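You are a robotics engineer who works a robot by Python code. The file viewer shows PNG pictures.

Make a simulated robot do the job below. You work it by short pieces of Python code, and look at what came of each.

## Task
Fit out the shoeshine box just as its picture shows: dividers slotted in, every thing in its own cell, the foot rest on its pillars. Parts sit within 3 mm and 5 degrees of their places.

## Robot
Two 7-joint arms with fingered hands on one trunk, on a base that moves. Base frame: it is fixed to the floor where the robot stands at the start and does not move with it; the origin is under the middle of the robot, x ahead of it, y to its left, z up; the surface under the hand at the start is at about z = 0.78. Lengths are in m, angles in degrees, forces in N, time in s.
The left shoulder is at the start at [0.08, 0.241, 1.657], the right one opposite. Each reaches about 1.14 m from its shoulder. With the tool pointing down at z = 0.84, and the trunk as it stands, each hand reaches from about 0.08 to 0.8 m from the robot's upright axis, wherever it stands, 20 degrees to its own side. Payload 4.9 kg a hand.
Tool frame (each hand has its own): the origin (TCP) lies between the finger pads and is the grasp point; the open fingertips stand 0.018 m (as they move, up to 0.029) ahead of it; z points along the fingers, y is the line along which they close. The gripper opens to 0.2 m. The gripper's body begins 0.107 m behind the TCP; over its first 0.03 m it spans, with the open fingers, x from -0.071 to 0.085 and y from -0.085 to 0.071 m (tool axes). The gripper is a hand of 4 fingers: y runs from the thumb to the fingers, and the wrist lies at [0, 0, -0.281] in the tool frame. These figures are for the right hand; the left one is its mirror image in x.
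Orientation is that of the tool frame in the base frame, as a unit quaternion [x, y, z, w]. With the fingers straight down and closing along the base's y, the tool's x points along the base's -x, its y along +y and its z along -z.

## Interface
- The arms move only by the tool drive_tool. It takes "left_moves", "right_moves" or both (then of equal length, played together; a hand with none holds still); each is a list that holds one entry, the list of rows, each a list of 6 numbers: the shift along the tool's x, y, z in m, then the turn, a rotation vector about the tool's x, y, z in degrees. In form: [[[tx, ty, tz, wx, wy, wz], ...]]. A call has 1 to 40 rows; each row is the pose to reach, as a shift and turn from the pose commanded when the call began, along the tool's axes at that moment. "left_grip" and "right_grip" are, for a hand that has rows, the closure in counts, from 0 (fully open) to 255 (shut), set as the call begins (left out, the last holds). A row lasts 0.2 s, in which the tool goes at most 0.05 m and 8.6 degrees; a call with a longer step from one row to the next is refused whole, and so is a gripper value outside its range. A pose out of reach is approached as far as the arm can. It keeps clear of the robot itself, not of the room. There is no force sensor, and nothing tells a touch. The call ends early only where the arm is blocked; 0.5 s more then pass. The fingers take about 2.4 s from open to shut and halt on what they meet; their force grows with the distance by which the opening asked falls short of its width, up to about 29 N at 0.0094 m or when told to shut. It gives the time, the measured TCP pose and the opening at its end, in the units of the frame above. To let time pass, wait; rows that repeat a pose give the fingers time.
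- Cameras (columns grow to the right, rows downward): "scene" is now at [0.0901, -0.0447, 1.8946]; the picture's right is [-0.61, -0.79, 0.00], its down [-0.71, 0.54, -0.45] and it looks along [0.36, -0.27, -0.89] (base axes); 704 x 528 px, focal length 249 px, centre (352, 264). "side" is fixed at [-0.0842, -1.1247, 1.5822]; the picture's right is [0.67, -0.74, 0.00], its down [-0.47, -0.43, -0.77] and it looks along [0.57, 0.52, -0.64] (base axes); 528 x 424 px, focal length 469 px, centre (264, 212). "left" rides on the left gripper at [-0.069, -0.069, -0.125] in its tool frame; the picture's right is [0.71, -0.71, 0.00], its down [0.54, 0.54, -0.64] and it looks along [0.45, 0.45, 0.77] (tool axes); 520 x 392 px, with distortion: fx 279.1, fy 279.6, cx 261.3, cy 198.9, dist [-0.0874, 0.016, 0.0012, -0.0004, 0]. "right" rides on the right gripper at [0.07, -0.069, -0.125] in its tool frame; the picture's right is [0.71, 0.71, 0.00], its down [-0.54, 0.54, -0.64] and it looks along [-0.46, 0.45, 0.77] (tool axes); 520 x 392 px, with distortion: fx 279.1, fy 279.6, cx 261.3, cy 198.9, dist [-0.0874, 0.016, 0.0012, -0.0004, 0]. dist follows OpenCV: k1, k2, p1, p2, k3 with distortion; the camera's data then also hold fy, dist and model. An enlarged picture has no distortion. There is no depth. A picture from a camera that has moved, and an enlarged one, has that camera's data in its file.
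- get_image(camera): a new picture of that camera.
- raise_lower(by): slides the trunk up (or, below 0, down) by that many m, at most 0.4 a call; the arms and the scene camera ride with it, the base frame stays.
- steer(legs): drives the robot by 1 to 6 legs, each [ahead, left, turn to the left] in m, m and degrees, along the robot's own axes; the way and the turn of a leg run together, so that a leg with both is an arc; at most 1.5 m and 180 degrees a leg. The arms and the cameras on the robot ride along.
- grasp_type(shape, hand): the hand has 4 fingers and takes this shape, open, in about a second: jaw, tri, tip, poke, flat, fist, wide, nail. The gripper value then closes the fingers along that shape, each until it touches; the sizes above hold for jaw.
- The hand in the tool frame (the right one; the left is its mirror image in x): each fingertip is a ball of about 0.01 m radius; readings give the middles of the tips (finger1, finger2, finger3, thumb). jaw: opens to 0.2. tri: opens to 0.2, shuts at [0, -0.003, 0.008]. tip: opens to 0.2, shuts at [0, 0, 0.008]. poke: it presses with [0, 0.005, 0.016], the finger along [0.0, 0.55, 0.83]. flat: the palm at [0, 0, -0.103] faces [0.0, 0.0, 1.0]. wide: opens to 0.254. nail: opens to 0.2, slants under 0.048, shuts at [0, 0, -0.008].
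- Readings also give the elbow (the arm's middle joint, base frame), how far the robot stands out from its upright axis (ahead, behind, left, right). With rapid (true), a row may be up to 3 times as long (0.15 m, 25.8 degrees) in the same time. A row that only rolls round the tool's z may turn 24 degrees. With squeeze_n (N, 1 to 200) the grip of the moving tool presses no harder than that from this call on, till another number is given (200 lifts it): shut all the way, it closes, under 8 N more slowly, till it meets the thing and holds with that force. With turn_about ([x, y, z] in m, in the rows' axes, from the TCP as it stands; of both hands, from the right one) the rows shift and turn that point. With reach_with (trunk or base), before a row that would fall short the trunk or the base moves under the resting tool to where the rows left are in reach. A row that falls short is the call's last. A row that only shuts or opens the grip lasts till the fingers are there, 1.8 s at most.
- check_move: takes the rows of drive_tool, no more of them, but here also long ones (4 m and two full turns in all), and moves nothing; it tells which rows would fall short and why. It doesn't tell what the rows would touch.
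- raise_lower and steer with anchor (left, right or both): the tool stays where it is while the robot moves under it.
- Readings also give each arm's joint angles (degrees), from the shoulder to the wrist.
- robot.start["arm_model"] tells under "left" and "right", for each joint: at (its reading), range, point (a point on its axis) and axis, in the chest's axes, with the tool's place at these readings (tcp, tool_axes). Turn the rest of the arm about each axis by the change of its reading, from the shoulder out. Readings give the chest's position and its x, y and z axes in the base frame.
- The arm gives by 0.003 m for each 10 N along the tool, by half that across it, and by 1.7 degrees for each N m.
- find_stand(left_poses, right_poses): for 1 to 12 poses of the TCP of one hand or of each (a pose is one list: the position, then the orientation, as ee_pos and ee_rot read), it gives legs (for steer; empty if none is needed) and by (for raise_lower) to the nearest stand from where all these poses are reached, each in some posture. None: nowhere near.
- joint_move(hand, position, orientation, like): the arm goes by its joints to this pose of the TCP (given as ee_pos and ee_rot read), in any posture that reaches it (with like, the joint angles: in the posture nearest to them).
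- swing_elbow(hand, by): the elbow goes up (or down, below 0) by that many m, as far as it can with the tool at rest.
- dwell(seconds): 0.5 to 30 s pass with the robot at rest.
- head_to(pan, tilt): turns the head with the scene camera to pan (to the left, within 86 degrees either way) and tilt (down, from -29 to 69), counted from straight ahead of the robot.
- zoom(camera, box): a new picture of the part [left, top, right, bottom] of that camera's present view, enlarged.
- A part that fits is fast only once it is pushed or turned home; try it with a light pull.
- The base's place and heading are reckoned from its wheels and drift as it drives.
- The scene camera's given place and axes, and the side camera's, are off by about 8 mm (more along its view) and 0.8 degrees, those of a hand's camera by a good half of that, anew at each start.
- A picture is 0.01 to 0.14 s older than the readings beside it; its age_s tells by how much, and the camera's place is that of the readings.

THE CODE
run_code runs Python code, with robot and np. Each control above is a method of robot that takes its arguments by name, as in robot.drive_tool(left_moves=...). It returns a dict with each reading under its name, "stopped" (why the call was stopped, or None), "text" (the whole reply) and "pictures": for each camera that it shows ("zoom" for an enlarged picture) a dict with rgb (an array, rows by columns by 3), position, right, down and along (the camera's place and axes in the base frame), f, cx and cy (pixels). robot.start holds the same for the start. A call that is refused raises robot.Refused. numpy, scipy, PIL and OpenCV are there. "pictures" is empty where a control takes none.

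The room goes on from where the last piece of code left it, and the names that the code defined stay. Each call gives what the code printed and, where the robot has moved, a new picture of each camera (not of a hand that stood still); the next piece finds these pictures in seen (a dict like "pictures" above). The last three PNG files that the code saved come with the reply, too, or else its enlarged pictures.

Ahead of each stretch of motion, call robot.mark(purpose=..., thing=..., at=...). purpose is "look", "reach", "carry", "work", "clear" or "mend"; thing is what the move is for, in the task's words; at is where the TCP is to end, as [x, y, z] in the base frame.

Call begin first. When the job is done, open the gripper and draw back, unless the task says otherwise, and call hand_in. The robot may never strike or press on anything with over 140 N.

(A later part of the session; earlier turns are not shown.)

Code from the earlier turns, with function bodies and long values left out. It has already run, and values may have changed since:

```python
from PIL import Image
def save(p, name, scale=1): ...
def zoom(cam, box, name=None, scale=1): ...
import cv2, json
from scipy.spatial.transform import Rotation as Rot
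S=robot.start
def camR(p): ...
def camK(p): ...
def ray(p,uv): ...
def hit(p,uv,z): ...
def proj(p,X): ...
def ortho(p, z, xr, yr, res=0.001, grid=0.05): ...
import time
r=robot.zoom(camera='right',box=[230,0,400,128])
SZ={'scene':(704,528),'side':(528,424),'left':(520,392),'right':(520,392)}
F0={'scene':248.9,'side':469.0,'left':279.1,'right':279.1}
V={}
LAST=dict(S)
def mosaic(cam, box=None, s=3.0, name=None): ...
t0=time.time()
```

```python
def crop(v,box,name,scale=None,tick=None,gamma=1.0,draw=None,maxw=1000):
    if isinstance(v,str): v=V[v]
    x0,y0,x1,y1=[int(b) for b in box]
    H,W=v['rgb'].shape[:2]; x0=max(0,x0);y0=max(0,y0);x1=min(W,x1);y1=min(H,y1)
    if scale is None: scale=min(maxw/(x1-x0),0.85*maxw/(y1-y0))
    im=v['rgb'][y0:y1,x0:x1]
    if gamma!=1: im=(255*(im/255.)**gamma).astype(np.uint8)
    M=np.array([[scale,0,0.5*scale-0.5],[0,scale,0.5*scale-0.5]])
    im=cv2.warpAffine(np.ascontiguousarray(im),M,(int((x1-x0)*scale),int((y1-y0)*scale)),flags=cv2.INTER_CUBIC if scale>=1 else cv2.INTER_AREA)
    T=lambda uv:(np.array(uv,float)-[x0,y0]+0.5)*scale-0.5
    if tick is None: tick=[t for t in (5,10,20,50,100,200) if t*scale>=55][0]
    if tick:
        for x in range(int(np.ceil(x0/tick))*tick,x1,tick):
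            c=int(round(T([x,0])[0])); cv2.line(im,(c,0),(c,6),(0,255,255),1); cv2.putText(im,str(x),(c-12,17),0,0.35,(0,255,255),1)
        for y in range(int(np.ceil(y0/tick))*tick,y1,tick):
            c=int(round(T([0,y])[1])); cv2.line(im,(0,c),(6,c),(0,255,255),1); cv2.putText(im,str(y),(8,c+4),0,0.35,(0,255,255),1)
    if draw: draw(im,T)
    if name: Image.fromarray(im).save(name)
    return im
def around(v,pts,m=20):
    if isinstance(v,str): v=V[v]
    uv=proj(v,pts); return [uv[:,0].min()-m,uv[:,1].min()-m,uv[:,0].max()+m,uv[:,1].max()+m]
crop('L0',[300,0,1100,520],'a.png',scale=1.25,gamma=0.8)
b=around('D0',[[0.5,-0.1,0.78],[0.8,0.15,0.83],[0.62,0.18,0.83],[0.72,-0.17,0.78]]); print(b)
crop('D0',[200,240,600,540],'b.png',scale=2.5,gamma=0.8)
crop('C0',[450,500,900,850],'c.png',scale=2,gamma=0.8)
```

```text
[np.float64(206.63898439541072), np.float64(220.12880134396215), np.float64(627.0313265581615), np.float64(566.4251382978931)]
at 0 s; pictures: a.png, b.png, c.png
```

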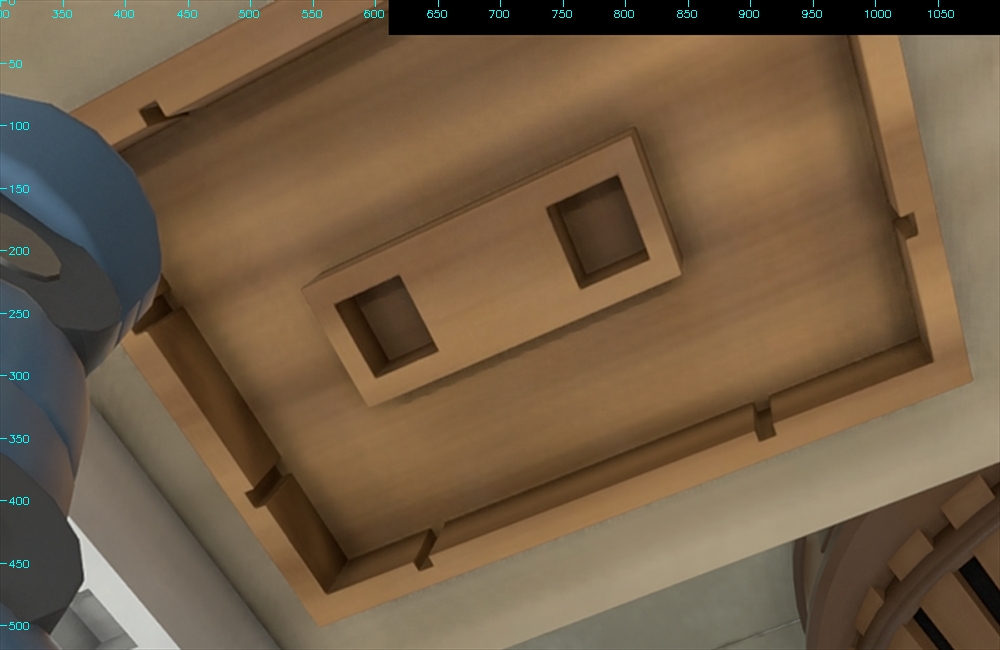

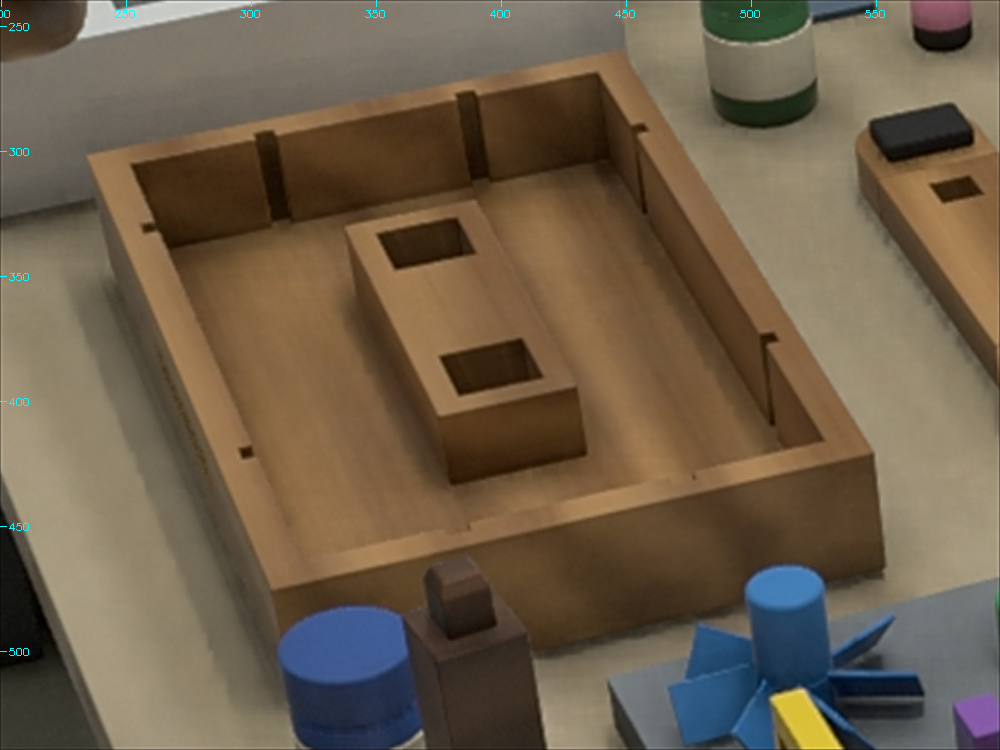

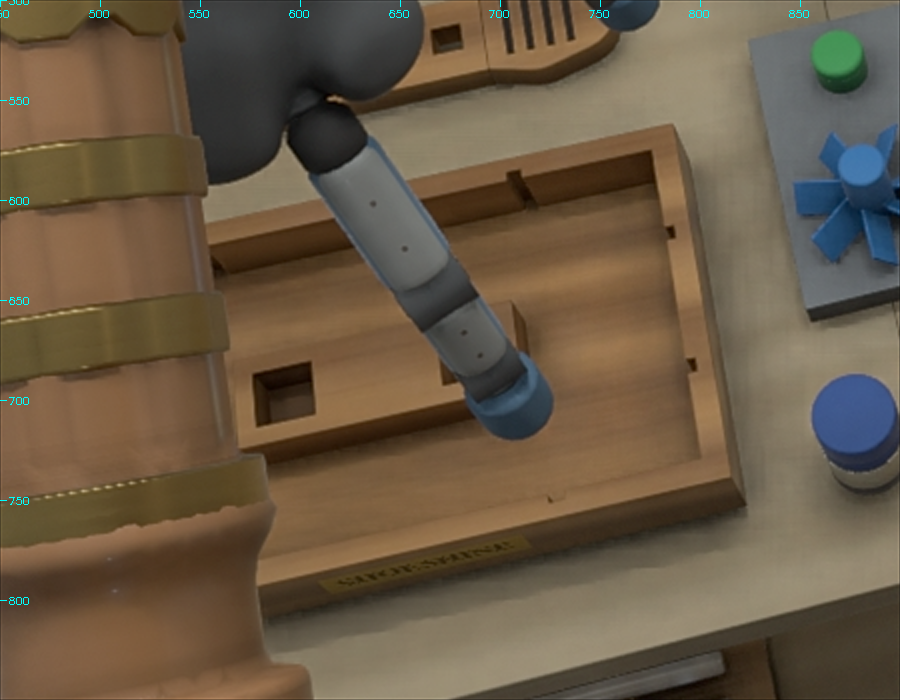

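```python
from scipy.optimize import least_squares
from scipy.ndimage import map_coordinates, gaussian_filter
def Rz(a): 
    a=np.radians(a); return np.array([[np.cos(a),-np.sin(a),0],[np.sin(a),np.cos(a),0],[0,0,1]])
def rv(w): return Rot.from_rotvec(np.radians(w)).as_matrix()
def orth(R):
    U,_,Vt=np.linalg.svd(R); return U@Vt
P={}; SIG={}; P0={}
def setp(name,val,sig=None,prior=None):
    P[name]=float(val); P0[name]=float(val if prior is None else prior)
    if sig is not None: SIG[name]=sig
A6=['x','y','z','a','b','c']
def g6(P,pre): return np.array([P.get(pre+'.'+k,0.) for k in A6])
def add6(pre,st,sr,val=None):
    for i,k in enumerate(A6): setp(pre+'.'+k,0 if val is None else val[i], st if i<3 else sr)
    return [pre+'.'+k for k in A6]
def n6(pre): return [pre+'.'+k for k in A6]
for c,(st,sr) in dict(scene=(0.007,0.6),side=(0.007,0.6),left=(0.003,0.35),right=(0.003,0.35)).items(): add6('cam_'+c,st,sr)
def campose(P,vn):
    v=V[vn]; o,R=v['raw']; R=orth(R)
    d=g6(P,'cam_'+v['cam']); o=o+R@d[:3]; R=R@rv(d[3:])
    e=g6(P,'v_'+vn)
    if e.any(): o=o+e[:3]; R=rv(e[3:])@R
    return o,R
def cview(vn,P_=None):
    o,R=campose(P if P_ is None else P_,vn); v=dict(V[vn]); v.update(position=o,right=R[:,0],down=R[:,1],along=R[:,2]); return v
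def pj(P,vn,X):
    o,R=campose(P,vn); v=V[vn]; c=(np.atleast_2d(X)-o)@R
    z=np.maximum(c[:,2],1e-3)
    return np.c_[c[:,0]/z*v['f']+v['cx'],c[:,1]/z*v['f']+v['cy']]
def pose(P,o):
    d=g6(P,o); return d[:3], rv([d[3],d[4],0])@Rz(d[5])
def solve(resf,names,loss='soft_l1',verbose=True,fs=1.0):
    names=list(names); sc=np.array([SIG.get(n,1.0) for n in names]); x00=np.array([P0[n] for n in names])
    def fun(x):
        Q=dict(P); Q.update(zip(names,x00+x*sc)); r=resf(Q)
        if loss=='soft_l1': r=np.sign(r)*np.sqrt(2*fs*fs*(np.sqrt(1+(r/fs)**2)-1))
        elif loss=='cauchy': r=np.sign(r)*fs*np.sqrt(np.log1p((r/fs)**2))
        return np.r_[r,x]
    x0=(np.array([P[n] for n in names])-x00)/sc
    s=least_squares(fun,x0,method='lm' ,diff_step=None,max_nfev=40*(len(names)+1),xtol=1e-7,ftol=1e-7)
    P.update(zip(names,map(float,x00+s.x*sc)))
    cov=np.linalg.inv(s.jac.T@s.jac); sd=dict(zip(names,np.sqrt(np.diag(cov))*sc))
    r=resf(P)
    if verbose: print('n',len(r),'rms',np.sqrt(np.mean(r**2)).round(2),'med',np.median(np.abs(r)).round(2))
    return sd
def show(names,sd=None):
    out=[]
    for n in names:
        k=1 if n[-2:] in('.a','.b','.c') else 1000
        out.append('%s=%.2f'%(n,P[n]*k)+('(%.2f)'%(sd[n]*k) if sd and n in sd else ''))
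    print(' '.join(out))
add6('box',0.05,0.01,[0.66,0.01,0.78,0,0,-113]); SIG['box.c']=10
BD=dict(L=0.27,W=0.18,H=0.04,t=0.012,fl=0.008,bx=-0.015,by=0,bl=0.12,bw=0.044,bh=0.033,px1=-0.053,px2=0.022,ps=0.026,sx1=-0.085,sx2=0.055,sy1=-0.032,sy2=0.032,sw=0.007,sd=0.006)
for k,x in BD.items(): setp('box.'+k,x,0.02)
def bpt(P,key):
    g=lambda k:P['box.'+k]
    kind,c=key.split(':'); sy=-1 if c[0]=='F' else 1; sx=-1 if c[1]=='L' else 1
    p={'ot':[sx*g('L')/2,sy*g('W')/2,g('H')],'ob':[sx*g('L')/2,sy*g('W')/2,0],
       'it':[sx*(g('L')/2-g('t')),sy*(g('W')/2-g('t')),g('H')],'if':[sx*(g('L')/2-g('t')),sy*(g('W')/2-g('t')),g('fl')],
       'bt':[g('bx')+sx*g('bl')/2,g('by')+sy*g('bw')/2,g('bh')],'bb':[g('bx')+sx*g('bl')/2,g('by')+sy*g('bw')/2,g('fl')],
       's1':[g('px1')+sx*g('ps')/2,g('by')+sy*g('ps')/2,g('bh')],'s2':[g('px2')+sx*g('ps')/2,g('by')+sy*g('ps')/2,g('bh')]}[kind]
    o,R=pose(P,'box'); return o+R@p
def unc(uv,x0,y0,s): return (np.array(uv,float)+0.5)/s-0.5+[x0,y0]
obs=[]
for vn,(x0,y0,s),d in [('L0',(300,0,1.25),{'ot:FL':(322,625),'ot:FR':(972,380),'it:FL':(330,593),'it:FR':(933,362),'bt:BL':(304,288),'bt:BR':(632,134),'bt:FR':(683,274),'bt:FL':(369,405),'s1:BL':(335,304),'s1:BR':(401,276),'s1:FR':(438,350),'s1:FL':(376,378),'s2:BL':(546,208),'s2:BR':(618,175),'s2:FR':(650,258),'s2:FL':(581,289),'if:FL':(348,559),'if:FR':(919,339)}),
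 ('D0',(200,240,2.5),{'ot:FL':(88,156),'ot:BL':(623,52),'ot:BR':(873,452),'ot:FR':(274,588),'it:FL':(131,164),'it:BL':(598,73),'it:BR':(823,440),'ob:BR':(885,571),'bt:FL':(345,226),'bt:BL':(475,200),'bt:BR':(577,386),'bt:FR':(440,416),'bb:FR':(450,484),'bb:BR':(586,454),'s1:FL':(378,232),'s1:BL':(457,217),'s1:BR':(476,253),'s1:FR':(396,269),'s2:FL':(440,357),'s2:BL':(522,339),'s2:BR':(542,377),'s2:FR':(458,395),'if:BL':(609,160)}),
 ('C0',(450,500,2),{'ot:BR':(673,124),'ot:FR':(730,477),'it:BR':(652,150),'ob:FR':(746,504),'s1:BL':(253,373),'s1:BR':(311,362),'s1:FR':(315,414),'s1:FL':(256,426)})]:
    for k,uv in d.items(): obs.append((vn,k,unc(uv,x0,y0,s)))
def res(Q): return np.concatenate([(pj(Q,vn,bpt(Q,k))[0]-uv)/0.6 for vn,k,uv in obs])
SIG['box.z']=0.004
nm=n6('box')+['box.'+k for k in 'L W H t fl bx by bl bw bh px1 px2 ps'.split()]+n6('cam_left')+n6('cam_side')+n6('cam_scene')
sd=solve(res,nm); show(nm,sd)
o,R=pose(P,'box')
for lab,uv in dict(f1=[(416,570),(433,564)],f2=[(759,441),(776,434)],l1=[(246,492),(256,507)],r1=[(913,212),(918,234)],b1=[(139,108),(155,101)]).items():
    print(lab,(hit(cview('L0'),[unc(u,300,0,1.25) for u in uv],o[2]+P['box.H'])-o)@R*1000)
for lab,uv in dict(l1=[(254,133),(274,129)],l2=[(456,93),(476,90)],b2=[(774,332),(778,340)]).items():
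    print(lab,(hit(cview('D0'),[unc(u,200,240,2.5) for u in uv],o[2]+P['box.H'])-o)@R*1000)
```

```text
n 98 rms 0.88 med 0.44
box.x=646.12(3.42) box.y=1.13(3.46) box.z=779.40(2.86) box.a=0.00(0.01) box.b=0.00(0.01) box.c=-113.82(0.23) box.L=280.28(1.43) box.W=181.40(0.86) box.H=42.46(0.66) box.t=11.66(0.18) box.fl=9.98(0.69) box.bx=-9.81(0.38) box.by=0.00(0.19) box.bl=127.28(0.75) box.bw=43.43(0.32) box.bh=34.53(0.68) box.px1=-52.67(0.43) box.px2=31.59(0.42) box.ps=26.48(0.18) cam_left.x=-0.76(2.84) cam_left.y=0.99(2.58) cam_left.z=-2.08(2.51) cam_left.a=0.31(0.27) cam_left.b=0.20(0.26) cam_left.c=-0.25(0.21) cam_side.x=-3.11(5.04) cam_side.y=4.40(4.00) cam_side.z=-3.04(5.63) cam_side.a=-0.29(0.12) cam_side.b=0.20(0.18) cam_side.c=0.02(0.18) cam_scene.x=-1.15(5.40) cam_scene.y=3.65(5.69) cam_scene.z=8.12(4.81) cam_scene.a=-0.43(0.28) cam_scene.b=0.10(0.27) cam_scene.c=-0.00(0.24)
f1 [[-89.1964 -82.9709  42.4621]
 [-81.2897 -83.1505  42.4621]]
f2 [[ 60.1672 -83.5115  42.4622]
 [ 67.0386 -83.3219  42.4622]]
l1 [[-133.968   -30.8075   42.4624]
 [-134.0741  -37.2525   42.4624]]
r1 [[133.253  -30.4283  42.4626]
 [133.248  -37.3302  42.4626]]
b1 [[-87.8992  84.2453  42.4631]
 [-81.9539  83.9254  42.4631]]
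l1 [[-133.5854  -37.2556   42.4624]
 [-133.654   -30.5479   42.4624]]
l2 [[-134.0076   31.2744   42.4628]
 [-133.3786   37.9939   42.4628]]
b2 [[60.4103 84.0353 42.4632]
 [65.5783 83.7664 42.4632]]
at 0 s; pictures: none, as the robot has not moved
```

```python
MODEL={}; TYPE={}; ATT={}   # MODEL[type](g)->prims ; TYPE[obj]=type
def B(x0,x1,y0,y1,z0,z1,s=1,e=True): return ('b',np.array([x0,y0,z0]),np.array([x1,y1,z1]),s,e)
def C(x,y,r,z0,z1,s=1,e=True): return ('c',np.array([x,y,r]),np.array([z0,z1]),s,e)
def m_box(g):
    L,W,H,t,fl=g('L')/2,g('W')/2,g('H'),g('t'),g('fl'); w=g('sw')/2; d=g('sd'); p=g('ps')/2; by=g('by')
    pr=[B(-L,L,-W,W,0,H),B(-L+t,L-t,-W+t,W-t,fl,H,-1)]
    for k in('sx1','sx2'):
        pr+=[B(g(k)-w,g(k)+w,-W+t-d,-W+t,fl,H,-1),B(g(k)-w,g(k)+w,W-t,W-t+d,fl,H,-1)]
    for k in('sy1','sy2'):
        pr+=[B(-L+t-d,-L+t,g(k)-w,g(k)+w,fl,H,-1),B(L-t,L-t+d,g(k)-w,g(k)+w,fl,H,-1)]
    pr+=[B(g('bx')-g('bl')/2,g('bx')+g('bl')/2,by-g('bw')/2,by+g('bw')/2,fl,g('bh'))]
    for k in('px1','px2'): pr+=[B(g(k)-p,g(k)+p,by-p,by+p,g('pz'),g('bh'),-1)]
    return pr
MODEL['box']=m_box; TYPE['box']='box'
def prims(P,o):
    t=TYPE[o]; return MODEL[t](lambda k:P[t+'.'+k])
def inside(pr,X,sh=0.):
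    m=np.zeros(len(X),bool)
    for k,a,b,s,e in pr:
        d=sh*s
        if k=='b': i=np.all((X>a+d)&(X<b-d),axis=1)
        else: i=(np.hypot(X[:,0]-a[0],X[:,1]-a[1])<a[2]-d)&(X[:,2]>b[0]+d)&(X[:,2]<b[1]-d)
        m=m|i if s>0 else m&~i
    return m
EB=[(ax,i,j) for ax in range(3) for i in(0,1) for j in(0,1)]
def samp_spec(pr,step):
    sp=[]
    for n,(k,a,b,s,e) in enumerate(pr):
        if not e: continue
        if k=='b':
            for ax,i,j in EB:
                l=b[ax]-a[ax]; m=max(2,int(l/step)); o=[q for q in range(3) if q!=ax]
                for t in (np.arange(m)+0.5)/m:
                    if min(t,1-t)*l<0.0009: continue
                    w=np.zeros(3); w[ax]=t; w[o[0]]=i; w[o[1]]=j; sp.append((n,0,ax,*w))
        else:
            m=max(12,int(2*np.pi*a[2]/step))
            if e is True or 't' in e:
                for t in np.arange(m)/m*2*np.pi: sp.append((n,1,0,t,1,0))
            if e is True or 'b' in e:
                for t in np.arange(m)/m*2*np.pi: sp.append((n,1,0,t,0,0))
            if s>0 and (e is True or 's' in e):
                m=max(2,int((b[1]-b[0])/step))
                for t in (np.arange(m)+0.5)/m:
                    for sg in(-1,1): sp.append((n,2,0,sg,t,0))
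    return np.array(sp)
def samp_pts(pr,sp,camloc,tang=False):
    X=np.zeros((len(sp),3)); T=np.zeros((len(sp),3))
    for n in np.unique(sp[:,0]).astype(int):
        k,a,b,s,e=pr[n]; m=sp[:,0]==n; q=sp[m]
        if k=='b':
            X[m]=a+(b-a)*q[:,3:6]
            if tang: T[m]=np.eye(3)[q[:,2].astype(int)]
        else:
            d=camloc[:2]-a[:2]; ph=np.arctan2(d[1],d[0]); al=np.arccos(min(1,a[2]/np.linalg.norm(d)))
            th=np.where(q[:,1]==1,q[:,3],ph+q[:,3]*al)
            X[m]=np.c_[a[0]+a[2]*np.cos(th),a[1]+a[2]*np.sin(th),b[0]+(b[1]-b[0])*q[:,4]]
            if tang: T[m]=np.where((q[:,1]==1)[:,None],np.c_[-np.sin(th),np.cos(th),0*th],[0,0,1.])
    return (X,T) if tang else X
def toolpose(P,vn,hand):
    rd=V[vn]['rd']; return np.array(rd[hand+'_ee_pos'],float),Rot.from_quat(rd[hand+'_ee_rot']).as_matrix()
def opose(P,o,vn=None):
    p,R=pose(P,o)
    if o in ATT: p0,R0=ATT[o](P,vn); return p0+R0@p,R0@R
    return p,R
def visible(P,vn,Xw,occl,sh=0.0004):
    oc,_=campose(P,vn); d=oc-Xw; dist=np.linalg.norm(d,axis=1,keepdims=True); d/=dist
    ts=np.r_[np.arange(0.001,0.02,0.001),np.arange(0.02,0.2,0.002)]
    Y=(Xw[:,None,:]+d[:,None,:]*ts[None,:,None]).reshape(-1,3); hid=np.zeros(len(Xw),bool)
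    for o in occl:
        p,R=opose(P,o,vn); pr=prims(P,o); Yl=(Y-p)@R
        near=np.linalg.norm(Yl,axis=1)<0.2; h=np.zeros(len(Y),bool); h[near]=inside(pr,Yl[near],sh)
        hid|=h.reshape(len(Xw),-1).any(1)
    return ~hid
MASK={}
def fingermask(vn,Xw):
    # capsules round the fingers of both hands (hides model points behind them)
    oc,Rc=campose(P,vn); rd=V[vn]['rd']; hid=np.zeros(len(Xw),bool)
    d=Xw-oc; dist=np.linalg.norm(d,axis=1); d=d/dist[:,None]
    for h in('left','right'):
        p,R=toolpose(P,vn,h); Sx=[];Sr=[]
        for tip in np.array(rd[h+'_fingertips']):
            u=tip[:2]/max(1e-6,np.linalg.norm(tip[:2])); r=np.linalg.norm(tip[:2])
            base=np.r_[u*0.05,-0.125]; kn=FKN(tip,u,r)
            ch=[tip]+kn+[base]
            for a,b in zip(ch[:-1],ch[1:]):
                for t in np.linspace(0,1,10): Sx.append(a+(b-a)*t); Sr.append(FR)
        if V[vn]['cam']==h: Sx.append([0,0,-0.135]);Sr.append(0.045)
        else:
            for z in np.arange(-0.13,-0.33,-0.03): Sx.append([0,0,z]);Sr.append(0.065 if z>-0.2 else 0.05)
        Sx=p+np.array(Sx)@R.T; Sr=np.array(Sr)
        if V[vn]['cam']!=h:
            w=p-0.281*R[:,2]; e=np.array(rd[h+'_elbow']); Sx=np.r_[Sx,w+(e-w)*np.linspace(0,1,16)[:,None]]; Sr=np.r_[Sr,np.full(16,0.06)]
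        c=Sx-oc; t=d@c.T; q2=(c*c).sum(1)[None]-t*t
        hid|=((q2<Sr[None]**2)&(t>0)&(t<dist[:,None])).any(1)
    return hid
FR=0.014
def FKN(tip,u,r): return [np.r_[u*(r+0.002),tip[2]-0.025]]
def edge_pts(vn,o,occl=None,step=0.004,fm=True):
    pr=prims(P,o); sp=samp_spec(pr,step); p,R=opose(P,o,vn); oc,_=campose(P,vn)
    X,T=samp_pts(pr,sp,(oc-p)@R,True)
    a=np.cross(T,np.where(np.abs(T[:,2:3])>0.5,[1.,0,0],[0,0,1.])); a/=np.linalg.norm(a,axis=1,keepdims=True); b=np.cross(T,a)
    cnt=sum(inside(pr,X+0.0003*(a*i+b*j)).astype(int) for i in(-1,1) for j in(-1,1))
    keep=(cnt==1)|(cnt==3)|((sp[:,1]==2)&(cnt==2))
    sp,X,T=sp[keep],X[keep],T[keep]; Xw=p+X@R.T; Tw=T@R.T
    uv=pj(P,vn,Xw); H,W=V[vn]['rgb'].shape[:2]
    k=(uv[:,0]>8)&(uv[:,0]<W-8)&(uv[:,1]>8)&(uv[:,1]<H-8)
    k[k]&=V[vn]['rgb'][uv[k,1].astype(int),uv[k,0].astype(int)].sum(1)>0
    if k.any(): k[k]&=visible(P,vn,Xw[k],list(set([o]+list(occl or []))))
    if fm and k.any(): k[k]&=~fingermask(vn,Xw[k])
    for poly in MASK.get(vn,[]):
        k&=np.array([cv2.pointPolygonTest(np.array(poly,np.float32),(float(u),float(w)),False)<0 for u,w in uv])
    sp,Xw,Tw,uv=sp[k],Xw[k],Tw[k],uv[k]
    t2=pj(P,vn,Xw+Tw*1e-4)-uv if len(uv) else uv; t2=t2/np.maximum(1e-9,np.linalg.norm(t2,axis=1,keepdims=True))
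    return sp,Xw,uv,t2
def measure(vn,o,rad,occl=None,step=0.004,thr=1.2,fm=True,filt=None):
    sp,Xw,uv,t2=edge_pts(vn,o,occl,step,fm)
    if filt is not None and len(sp):
        p,R=opose(P,o,vn); k=filt((Xw-p)@R,sp); sp,Xw,uv,t2=sp[k],Xw[k],uv[k],t2[k]
    if len(sp)==0: return None
    v=V[vn]
    if 'g' not in v: v['g']=np.stack([gaussian_filter(np.sqrt(v['rgb'][...,i].astype(np.float32)+4)*16,0.7) for i in range(3)])
    n=np.c_[-t2[:,1],t2[:,0]]; s=np.arange(-rad-1,rad+1.01,0.5); al=np.array([-2,-1,0,1,2.])
    Q=uv[:,None,None,:]+n[:,None,None,:]*s[None,:,None,None]+t2[:,None,None,:]*al[None,None,:,None]
    pf=np.stack([map_coordinates(v['g'][i],[Q[...,1],Q[...,0]],order=1,mode='nearest').mean(2) for i in range(3)])
    gr=np.sqrt(((pf[:,:,2:]-pf[:,:,:-2])**2).mean(0)); s=s[1:-1]
    pk=np.zeros_like(gr,bool); pk[:,1:-1]=(gr[:,1:-1]>=gr[:,:-2])&(gr[:,1:-1]>gr[:,2:])
    sc=np.where(pk&(gr>thr),np.sqrt(gr)*np.exp(-0.5*(s/(0.6*rad))**2),0); j=sc.argmax(1); ok=sc.max(1)>0; j=np.clip(j,1,len(s)-2); i=np.arange(len(j))
    a,b,c=gr[i,j-1],gr[i,j],gr[i,j+1]; off=s[j]+0.5*np.clip(0.5*(a-c)/np.where(np.abs(a-2*b+c)<1e-9,-1,a-2*b+c),-1,1)
    w=np.clip(b/5,0.25,1)
    if ok.sum()==0: return None
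    return dict(vn=vn,o=o,sp=sp[ok],m=(uv+n*off[:,None])[ok],n=n[ok],w=w[ok])
def eres(Q,M):
    pr=prims(Q,M['o']); p,R=opose(Q,M['o'],M['vn']); oc,_=campose(Q,M['vn'])
    X=samp_pts(pr,M['sp'],(oc-p)@R)
    return ((pj(Q,M['vn'],p+X@R.T)-M['m'])*M['n']).sum(1)*M['w']
def fit(pairs,names,rads=(6,3,2),occl=None,step=0.004,extra=None,sig=1.0,verbose=True,**kw):
    for rad in rads:
        Ms=[measure(vn,o,rad,occl,step,**kw) for vn,o in pairs]; Ms=[m for m in Ms if m]
        f=lambda Q:np.concatenate([eres(Q,m)/sig for m in Ms]+([extra(Q)] if extra else []))
        sd=solve(f,names,'cauchy',False,fs=max(0.5,rad/4)/sig)
    if verbose: print(' '.join('%s/%s:%d,%.2f'%(m['vn'],m['o'],len(m['sp']),np.median(np.abs(eres(P,m)/m['w']))) for m in Ms))
    fit.Ms=Ms
    return sd
def overlay(vn,objs,name,box=None,occl=None,gamma=0.8,step=0.002,fm=True,m=25,col=(0,255,0),**kw):
    E=[edge_pts(vn,o,occl,step,fm)[2] for o in objs]; uv=np.concatenate(E)
    if box is None: box=[uv[:,0].min()-m,uv[:,1].min()-m,uv[:,0].max()+m,uv[:,1].max()+m]
    def dr(im,T):
        for u in T(uv): cv2.circle(im,(int(round(u[0]*16)),int(round(u[1]*16))),10,col,-1,cv2.LINE_AA,4)
    return crop(vn,box,name,gamma=gamma,draw=dr,**kw)
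for k,x in dict(sx1=-0.085,sx2=0.0635,sy1=-0.0342,sy2=0.0342,sw=0.007,sd=0.005,pz=0.010).items(): setp('box.'+k,x,0.005)
BN=['box.'+k for k in list(BD)+['pz']]
t0=time.time()
nm=n6('box')+BN+n6('cam_left')+n6('cam_side')+n6('cam_scene')
sd=fit([('L0','box'),('D0','box'),('C0','box')],nm,rads=(3,2,1.5)); show(nm,sd); print(time.time()-t0)
overlay('L0',['box'],'a.png'); overlay('D0',['box'],'b.png')
```

```text
L0/box:845,0.19 D0/box:952,0.17 C0/box:488,0.12
box.x=645.83(2.88) box.y=4.08(2.93) box.z=780.72(2.78) box.a=-0.00(0.01) box.b=0.00(0.01) box.c=-113.81(0.21) box.L=282.64(1.22) box.W=182.35(0.78) box.H=41.33(0.37) box.t=11.76(0.07) box.fl=7.78(0.35) box.bx=-9.91(0.14) box.by=-0.07(0.05) box.bl=127.89(0.59) box.bw=43.82(0.21) box.bh=33.55(0.39) box.px1=-52.06(0.28) box.px2=32.22(0.22) box.ps=26.97(0.16) box.sx1=-84.14(0.39) box.sx2=64.08(0.31) box.sy1=-34.07(0.17) box.sy2=34.29(0.18) box.sw=7.01(0.10) box.sd=4.53(0.10) box.pz=10.95(0.83) cam_left.x=-1.53(2.76) cam_left.y=0.30(2.49) cam_left.z=-1.46(2.44) cam_left.a=-0.03(0.08) cam_left.b=0.12(0.16) cam_left.c=-0.22(0.17) cam_side.x=-3.24(4.74) cam_side.y=3.63(3.01) cam_side.z=-2.94(5.09) cam_side.a=-0.32(0.05) cam_side.b=0.12(0.16) cam_side.c=0.13(0.14) cam_scene.x=3.57(3.86) cam_scene.y=4.49(4.08) cam_scene.z=7.19(4.30) cam_scene.a=-0.51(0.17) cam_scene.b=-0.17(0.16) cam_scene.c=0.18(0.20)
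7.026404857635498
at 0 s; pictures: a.png, b.png
```

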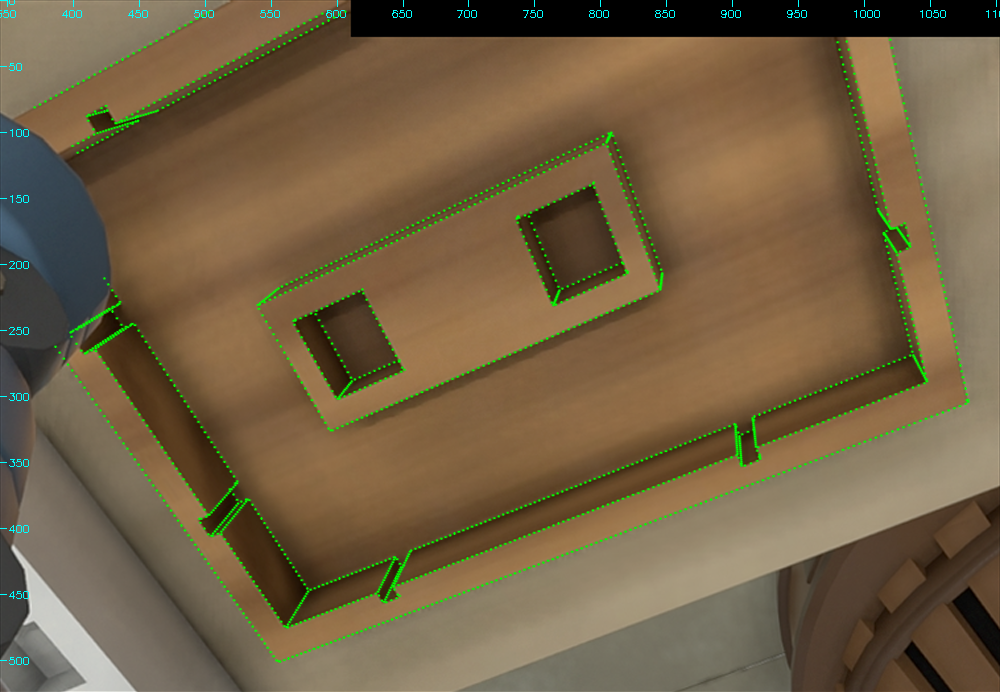

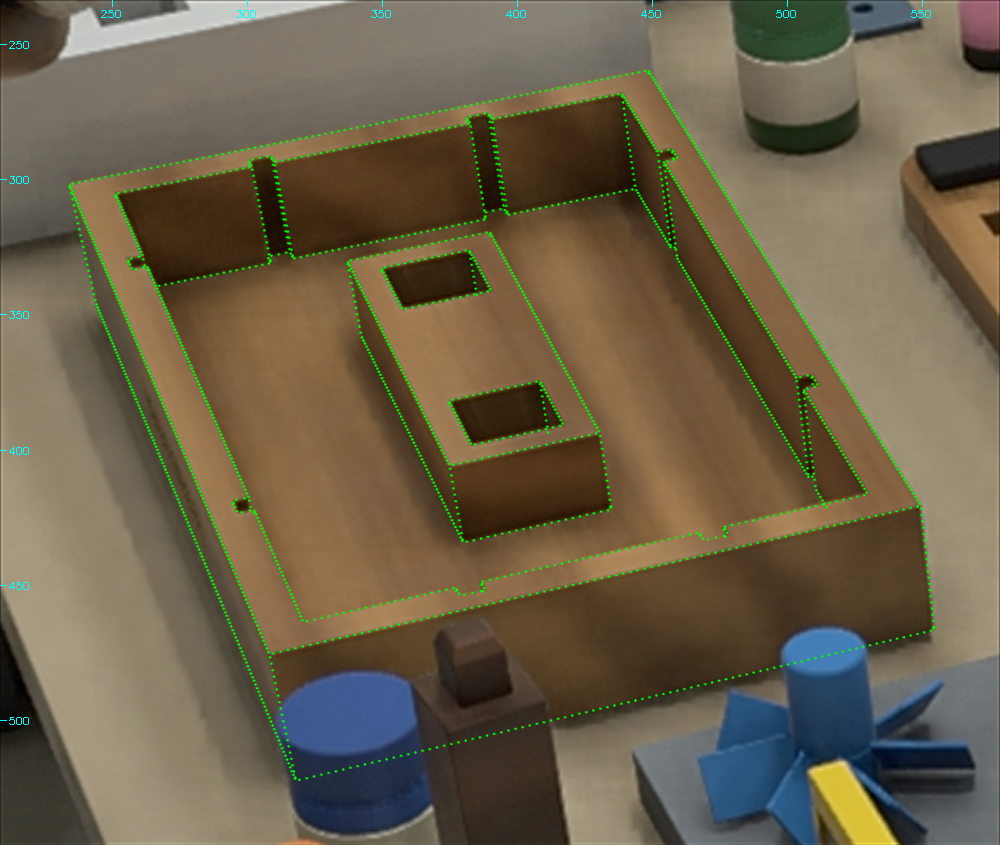

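```python
crop('R0',[520,0,1500,900],'a.png',scale=1.0,gamma=0.8)
crop('D0',[300,500,1050,900],'b.png',scale=1.4,gamma=0.8)
crop('C0',[780,330,1400,830],'c.png',scale=1.6,gamma=0.8)
```

```text
at 0 s; pictures: a.png, b.png, c.png
```

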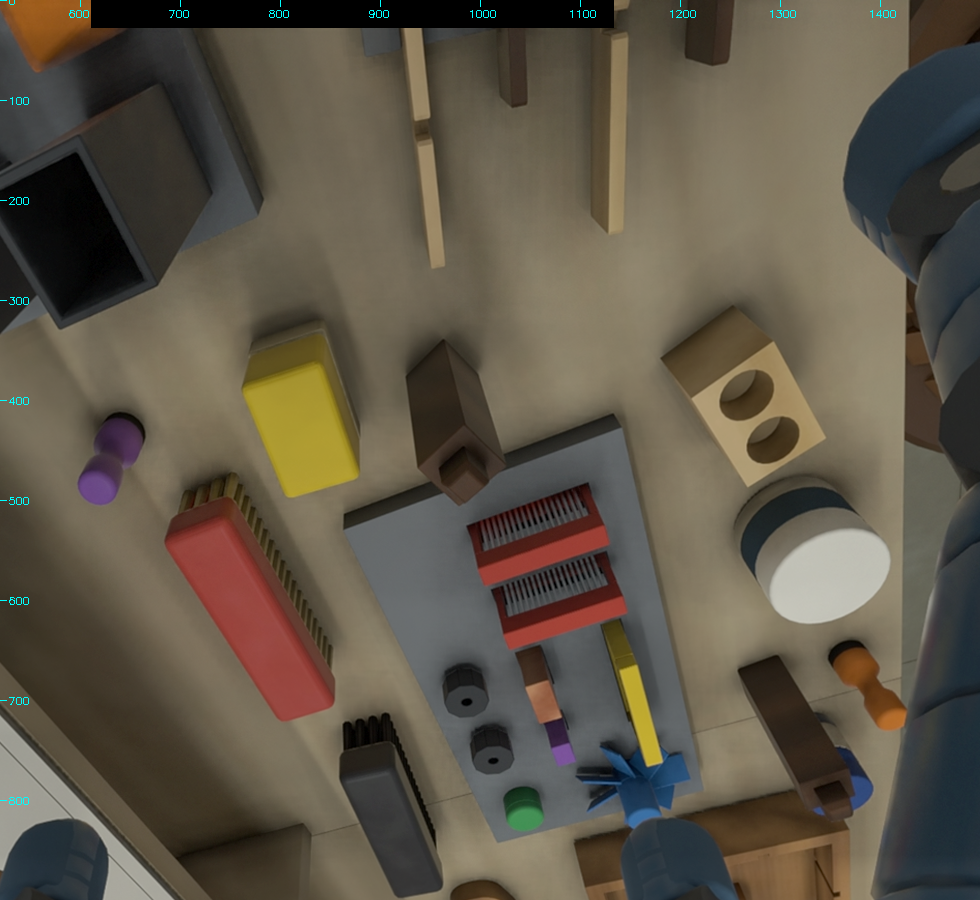

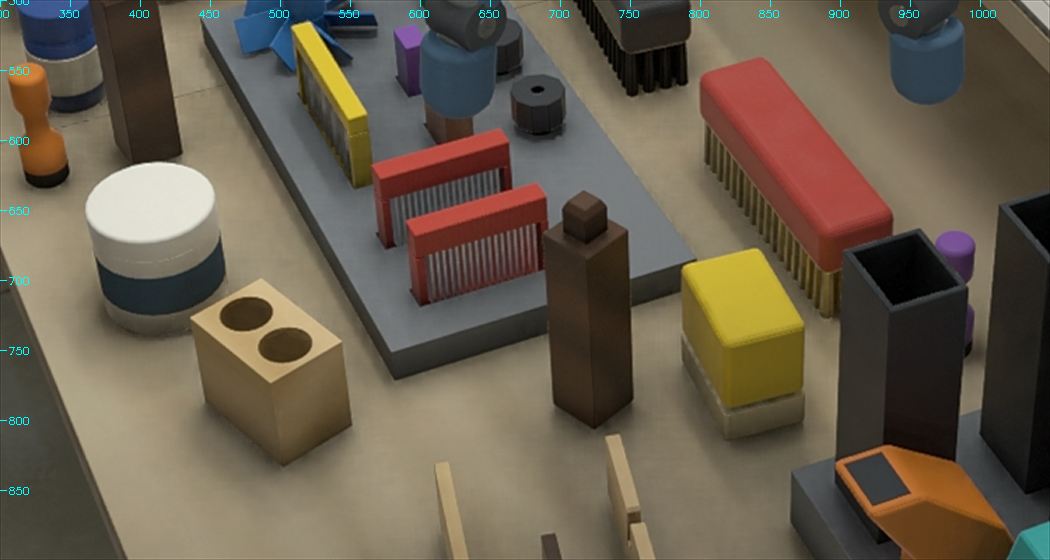

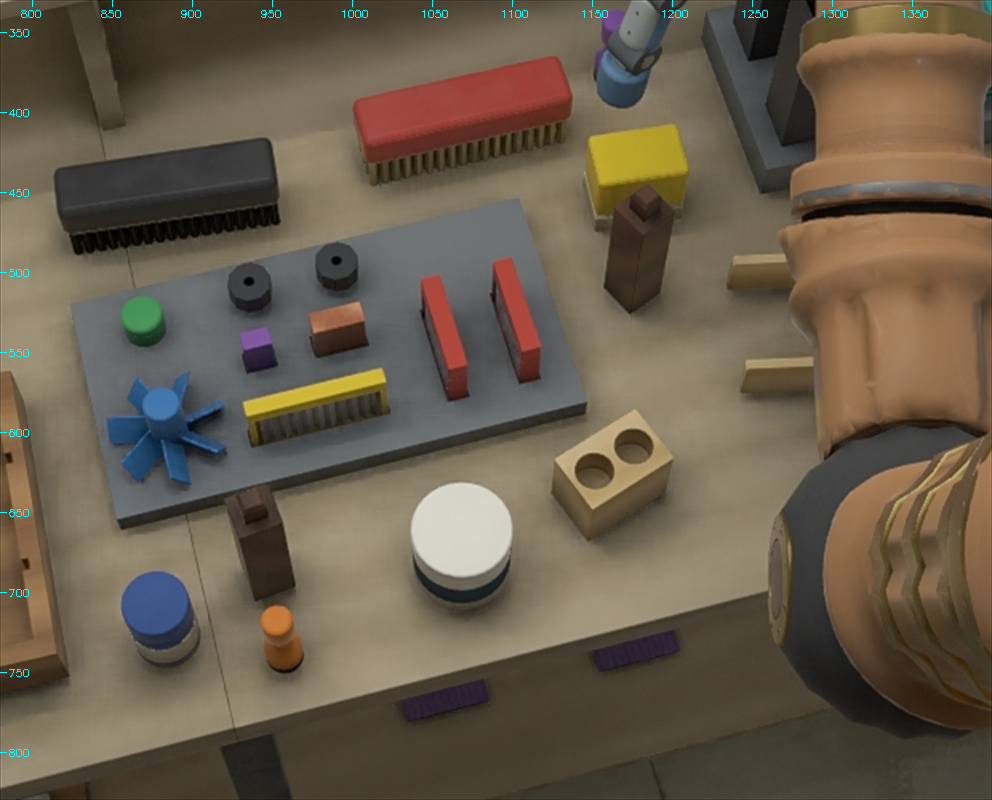

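```python
def vray(vn,uv): v=cview(vn); return v['position'],ray(v,uv)[0]
def tri(*obs):
    A=np.zeros((3,3)); b=np.zeros(3); rs=[vray(vn,uv) for vn,uv in obs]
    for o,d in rs: M=np.eye(3)-np.outer(d,d); A+=M; b+=M@o
    X=np.linalg.solve(A,b); return X,max(np.linalg.norm(np.cross(X-o,d)) for o,d in rs)
R0=lambda u,v:('R0',unc((u,v),520,0,1)); D0=lambda u,v:('D0',unc((u,v),300,500,1.4)); C0=lambda u,v:('C0',unc((u,v),780,330,1.6))
tie=dict(
 h1=[R0(692,398),D0(341,340),C0(636,410)], h2=[R0(773,342),D0(271,382),C0(673,457)], h3=[R0(826,437),D0(191,316),C0(589,506)], h4=[R0(749,487),D0(262,279),C0(553,458)],
 h5=[R0(732,306),D0(283,465)], h6=[R0(660,358),D0(352,425)],
 t1=[R0(619,428),D0(393,352),C0(585,402)], t2=[R0(344,529),D0(695,260),C0(519,199)], t3=[R0(613,413),D0(395,379),C0(585,413)], t4=[R0(498,843),C0(71,304)],
 pb=[R0(444,339),D0(594,429)])
for k,ob in tie.items():
    X,e=tri(*ob)
    for i,a in enumerate('xyz'): setp('tie_%s.%s'%(k,a),X[i],0.03)
def tres(Q): return np.concatenate([(pj(Q,vn,[Q['tie_%s.%s'%(k,a)] for a in 'xyz'])[0]-uv)/0.7 for k,ob in tie.items() for vn,uv in ob])
tn=['tie_%s.%s'%(k,a) for k in tie for a in 'xyz']
sd=solve(tres,tn+n6('cam_right')); show(n6('cam_right'),sd)
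for k in tie: print(k,np.array([P['tie_%s.%s'%(k,a)] for a in 'xyz']))
for k,ob in dict(white=[R0(830,575),D0(151,203),C0(462,529)],pil2=[R0(464,485),D0(585,200),C0(646,196)],pil1=[R0(838,808),C0(253,497)],
  orange=[R0(891,716),D0(28,72),C0(277,620)],purple=[R0(98,489),D0(955,241)],yel=[R0(303,432),D0(742,291),C0(636,149)],red=[R0(252,620),D0(796,148),C0(462,100)],
  blk=[R0(392,830),C0(165,173)],blue=[('L0',np.array([847,161])/0.7),C0(156,600)]).items(): print(k,tri(*ob))
crop('D0',[450,100,950,650],'a.png',scale=1.6,gamma=0.8)
crop('D0',[450,750,900,1400],'b.png',scale=1.4,gamma=0.8)
```

```text
n 58 rms 0.65 med 0.25
cam_right.x=0.38(1.84) cam_right.y=-2.69(1.55) cam_right.z=-2.96(1.00) cam_right.a=0.19(0.19) cam_right.b=0.01(0.22) cam_right.c=0.12(0.15)
h1 [ 0.4226 -0.439   0.8279]
h2 [ 0.3855 -0.4363  0.8275]
h3 [ 0.3893 -0.3791  0.8281]
h4 [ 0.4266 -0.3812  0.8275]
h5 [ 0.3856 -0.436   0.7779]
h6 [ 0.4228 -0.4387  0.7775]
t1 [ 0.456  -0.4312  0.7937]
t2 [ 0.5926 -0.4886  0.7949]
t3 [ 0.4549 -0.4317  0.7784]
t4 [ 0.7034 -0.2198  0.794 ]
pb [ 0.491  -0.5214  0.7798]
white (array([ 0.4222, -0.3106,  0.8339]), np.float64(0.00046036158994564855))
pil2 (array([ 0.5038, -0.5087,  0.8935]), np.float64(0.0010335468450537984))
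pil1 (array([ 0.4876, -0.2179,  0.8912]), np.float64(0.00030683681964018727))
orange (array([ 0.441 , -0.195 ,  0.8388]), np.float64(0.0018925737420699051))
purple (array([ 0.6377, -0.6024,  0.8418]), np.float64(0.0007969720249979479))
yel (array([ 0.5547, -0.552 ,  0.8365]), np.float64(0.0020666017269130614))
red (array([ 0.6577, -0.4941,  0.8242]), np.float64(0.0026246899518178844))
blk (array([ 0.7277, -0.3123,  0.8225]), np.float64(0.002143561293434107))
blue (array([ 0.4943, -0.1477,  0.8304]), np.float64(0.0013564351432896807))
at 0 s; pictures: a.png, b.png
```

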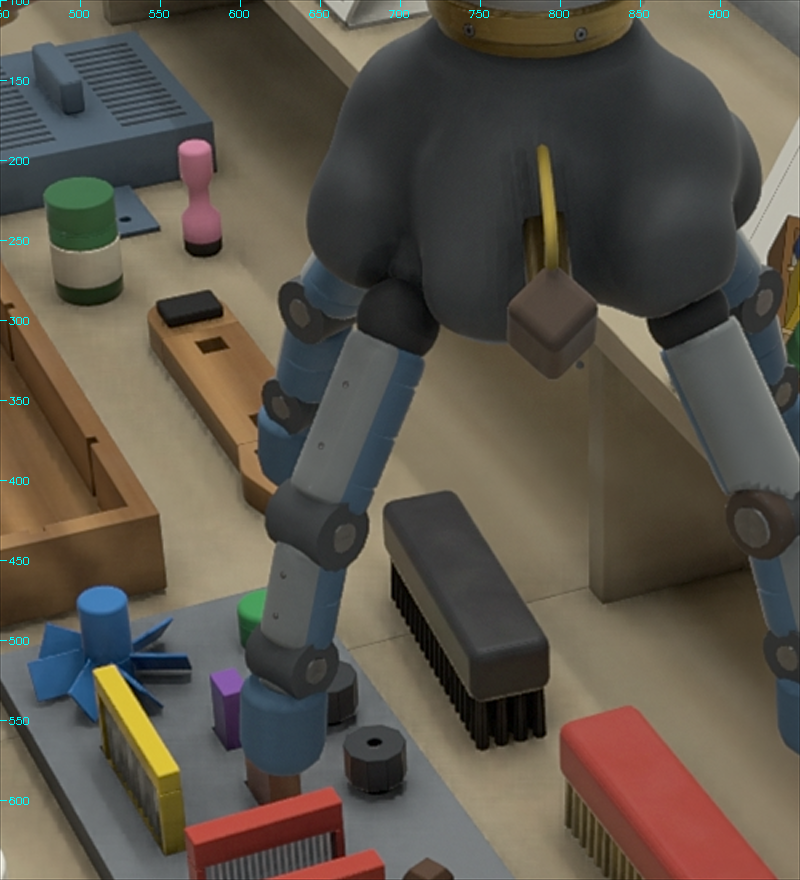

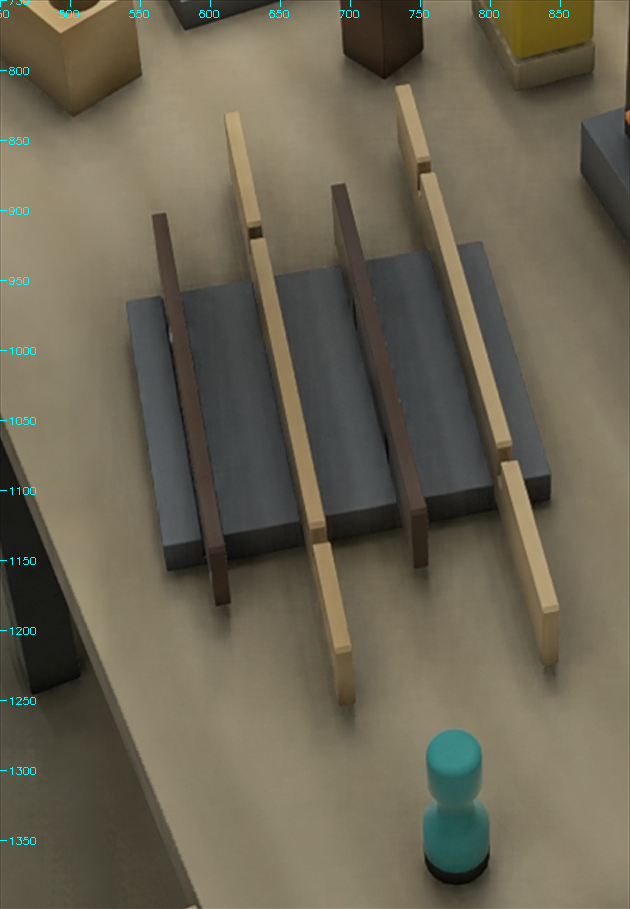

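```python
ZT=0.779
def deftype(t,fn,dims,sig=0.003):
    MODEL[t]=fn
    for k,x in dims.items(): setp(t+'.'+k,x/1000,sig)
    DIM[t]=[t+'.'+k for k in dims]
DIM={'box':BN}
def addobj(o,t,x,y,c,z=ZT,sz=0.002):
    TYPE[o]=t; add6(o,0.02,0.01,[x,y,z,0,0,c]); SIG[o+'.c']=10; SIG[o+'.z']=sz
deftype('ldiv',lambda g:[B(-g('L')/2,g('L')/2,-g('t')/2,g('t')/2,0,g('h'))]+[B(g(k)-g('nw')/2,g(k)+g('nw')/2,-g('t')/2,g('t')/2,g('h')-g('nd'),g('h'),-1) for k in('n1','n2')],dict(L=266,t=6,h=33,n1=-84,n2=64,nw=7,nd=16))
deftype('sdiv',lambda g:[B(-g('L')/2,g('L')/2,-g('t')/2,g('t')/2,0,g('h'))]+[B(s*g('n')-g('nw')/2,s*g('n')+g('nw')/2,-g('t')/2,g('t')/2,0,g('nd'),-1) for s in(-1,1)],dict(L=166,t=6,h=33,n=34.2,nw=7,nd=16))
deftype('rackT',lambda g:[B(-g('L')/2,g('L')/2,-g('W')/2,g('W')/2,0,g('h'))],dict(L=110,W=150,h=15),0.01)
deftype('holder',lambda g:[B(-g('L')/2,g('L')/2,-g('W')/2,g('W')/2,0,g('h'))]+[C(s*g('d'),0,g('r'),g('z0'),g('h'),-1,'t') for s in(-1,1)],dict(L=58,W=37.5,h=50,d=13.5,r=11,z0=20))
deftype('pillar',lambda g:[B(-g('w')/2,g('w')/2,-g('w')/2,g('w')/2,0,g('h')),B(-g('tw')/2,g('tw')/2,-g('tw')/2,g('tw')/2,g('h'),g('ht'))],dict(w=25.5,h=100,tw=13,ht=113))
deftype('wjar',lambda g:[C(0,0,g('r'),0,g('h')-0.002,1,'sb'),C(0,0,g('r2'),g('h')-0.002,g('h'),1,'')],dict(r=29,h=55,r2=27))
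deftype('jar',lambda g:[C(0,0,g('r'),0,g('h'))],dict(r=18.5,h=52))
deftype('daub',lambda g:[C(0,0,g('r'),0,0.018,1,'sb'),C(0,0,0.005,0.018,0.042,1,''),C(0,0,g('r2'),0.044,g('h'),1,'st')],dict(r=10.3,r2=8,h=62))
deftype('brush',lambda g:[B(-g('L')/2,g('L')/2,-g('W')/2,g('W')/2,g('z0'),g('h'))],dict(L=138,W=37,z0=22,h=45))
deftype('sponge',lambda g:[B(-g('L')/2,g('L')/2,-g('W')/2,g('W')/2,0,g('h'))],dict(L=58,W=37,h=56))
Dd=lambda u,v:unc((u,v),450,750,1.4); dv=cview('D0')
for o,t,a,b in [('sd1','sdiv',(159,214),(217,547)),('ld1','ldiv',(232,113),(343,648)),('sd2','sdiv',(338,184),(420,510)),('ld2','ldiv',(403,85),(549,607))]:
    A=hit(dv,Dd(*a),ZT+0.036); Bq=hit(dv,Dd(*b),ZT+0.036); d=Bq-A; print(o,A,Bq,np.linalg.norm(d))
    addobj(o,t,*((A+Bq)/2)[:2],np.degrees(np.arctan2(d[1],d[0])),ZT+0.003,0.003)
q=hit(dv,[Dd(126,301),Dd(482,242),Dd(550,476),Dd(166,545)],ZT+0.014); print(q)
addobj('rack','rackT',*q.mean(0)[:2],P['ld1.c'])
addobj('hold1','holder',0.406,-0.4089,-93.5)
addobj('pil2','pillar',0.504,-0.5087,0)
addobj('pil1','pillar',0.4876,-0.2179,0)
q=hit(cview('R0'),[R0(407,377)[1],R0(444,339)[1],R0(477,370)[1]],ZT); print(q)
q=hit(cview('C0'),[C0(252,600)[1],C0(294,589)[1]],ZT); d=q[1]-q[0]; P['pil1.c']=P0['pil1.c']=np.degrees(np.arctan2(d[1],d[0]))
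P['pil2.c']=P0['pil2.c']=-90
addobj('white','wjar',0.4222,-0.3106,0); addobj('blue','jar',0.4943,-0.1477,0)
addobj('orange','daub',0.441,-0.195,0); addobj('purple','daub',0.6377,-0.6024,0)
addobj('teal','daub',*hit(dv,Dd(454,749),ZT+0.062)[:2],0)
Da=lambda u,v:unc((u,v),450,100,1.6)
addobj('pink','daub',*hit(dv,Da(195,147),ZT+0.062)[:2],0); addobj('green','jar',*hit(dv,Da(80,194),ZT+0.052)[:2],0)
addobj('yellow','sponge',0.5547,-0.552,-120); addobj('red','brush',0.6577,-0.4941,-116); addobj('black','brush',0.7277,-0.3123,-119)
OBJ=['box','rack','sd1','sd2','ld1','ld2','hold1','pil1','pil2','white','blue','orange','purple','teal','pink','green','yellow','red','black']
overlay('R0',OBJ[1:],'a.png',box=[520,0,1500,900],occl=OBJ); overlay('D0',OBJ[1:],'b.png',occl=OBJ,maxw=1400)
```

```text
sd1 [ 0.35  -0.536  0.815] [ 0.2564 -0.6707  0.815 ] 0.16403702319851982
ld1 [ 0.4087 -0.5157  0.815 ] [ 0.2569 -0.7328  0.815 ] 0.26498597365278825
sd2 [ 0.4095 -0.5771  0.815 ] [ 0.3158 -0.7126  0.815 ] 0.16474120180499766
ld2 [ 0.4684 -0.5566  0.815 ] [ 0.3162 -0.7737  0.815 ] 0.26517738784543476
[[ 0.3223 -0.5446  0.793 ]
 [ 0.4401 -0.6276  0.793 ]
 [ 0.371  -0.7258  0.793 ]
 [ 0.2545 -0.6433  0.793 ]]
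[[ 0.5161 -0.5201  0.779 ]
 [ 0.491  -0.521   0.779 ]
 [ 0.4895 -0.4983  0.779 ]]
at 0 s; pictures: a.png, b.png
```

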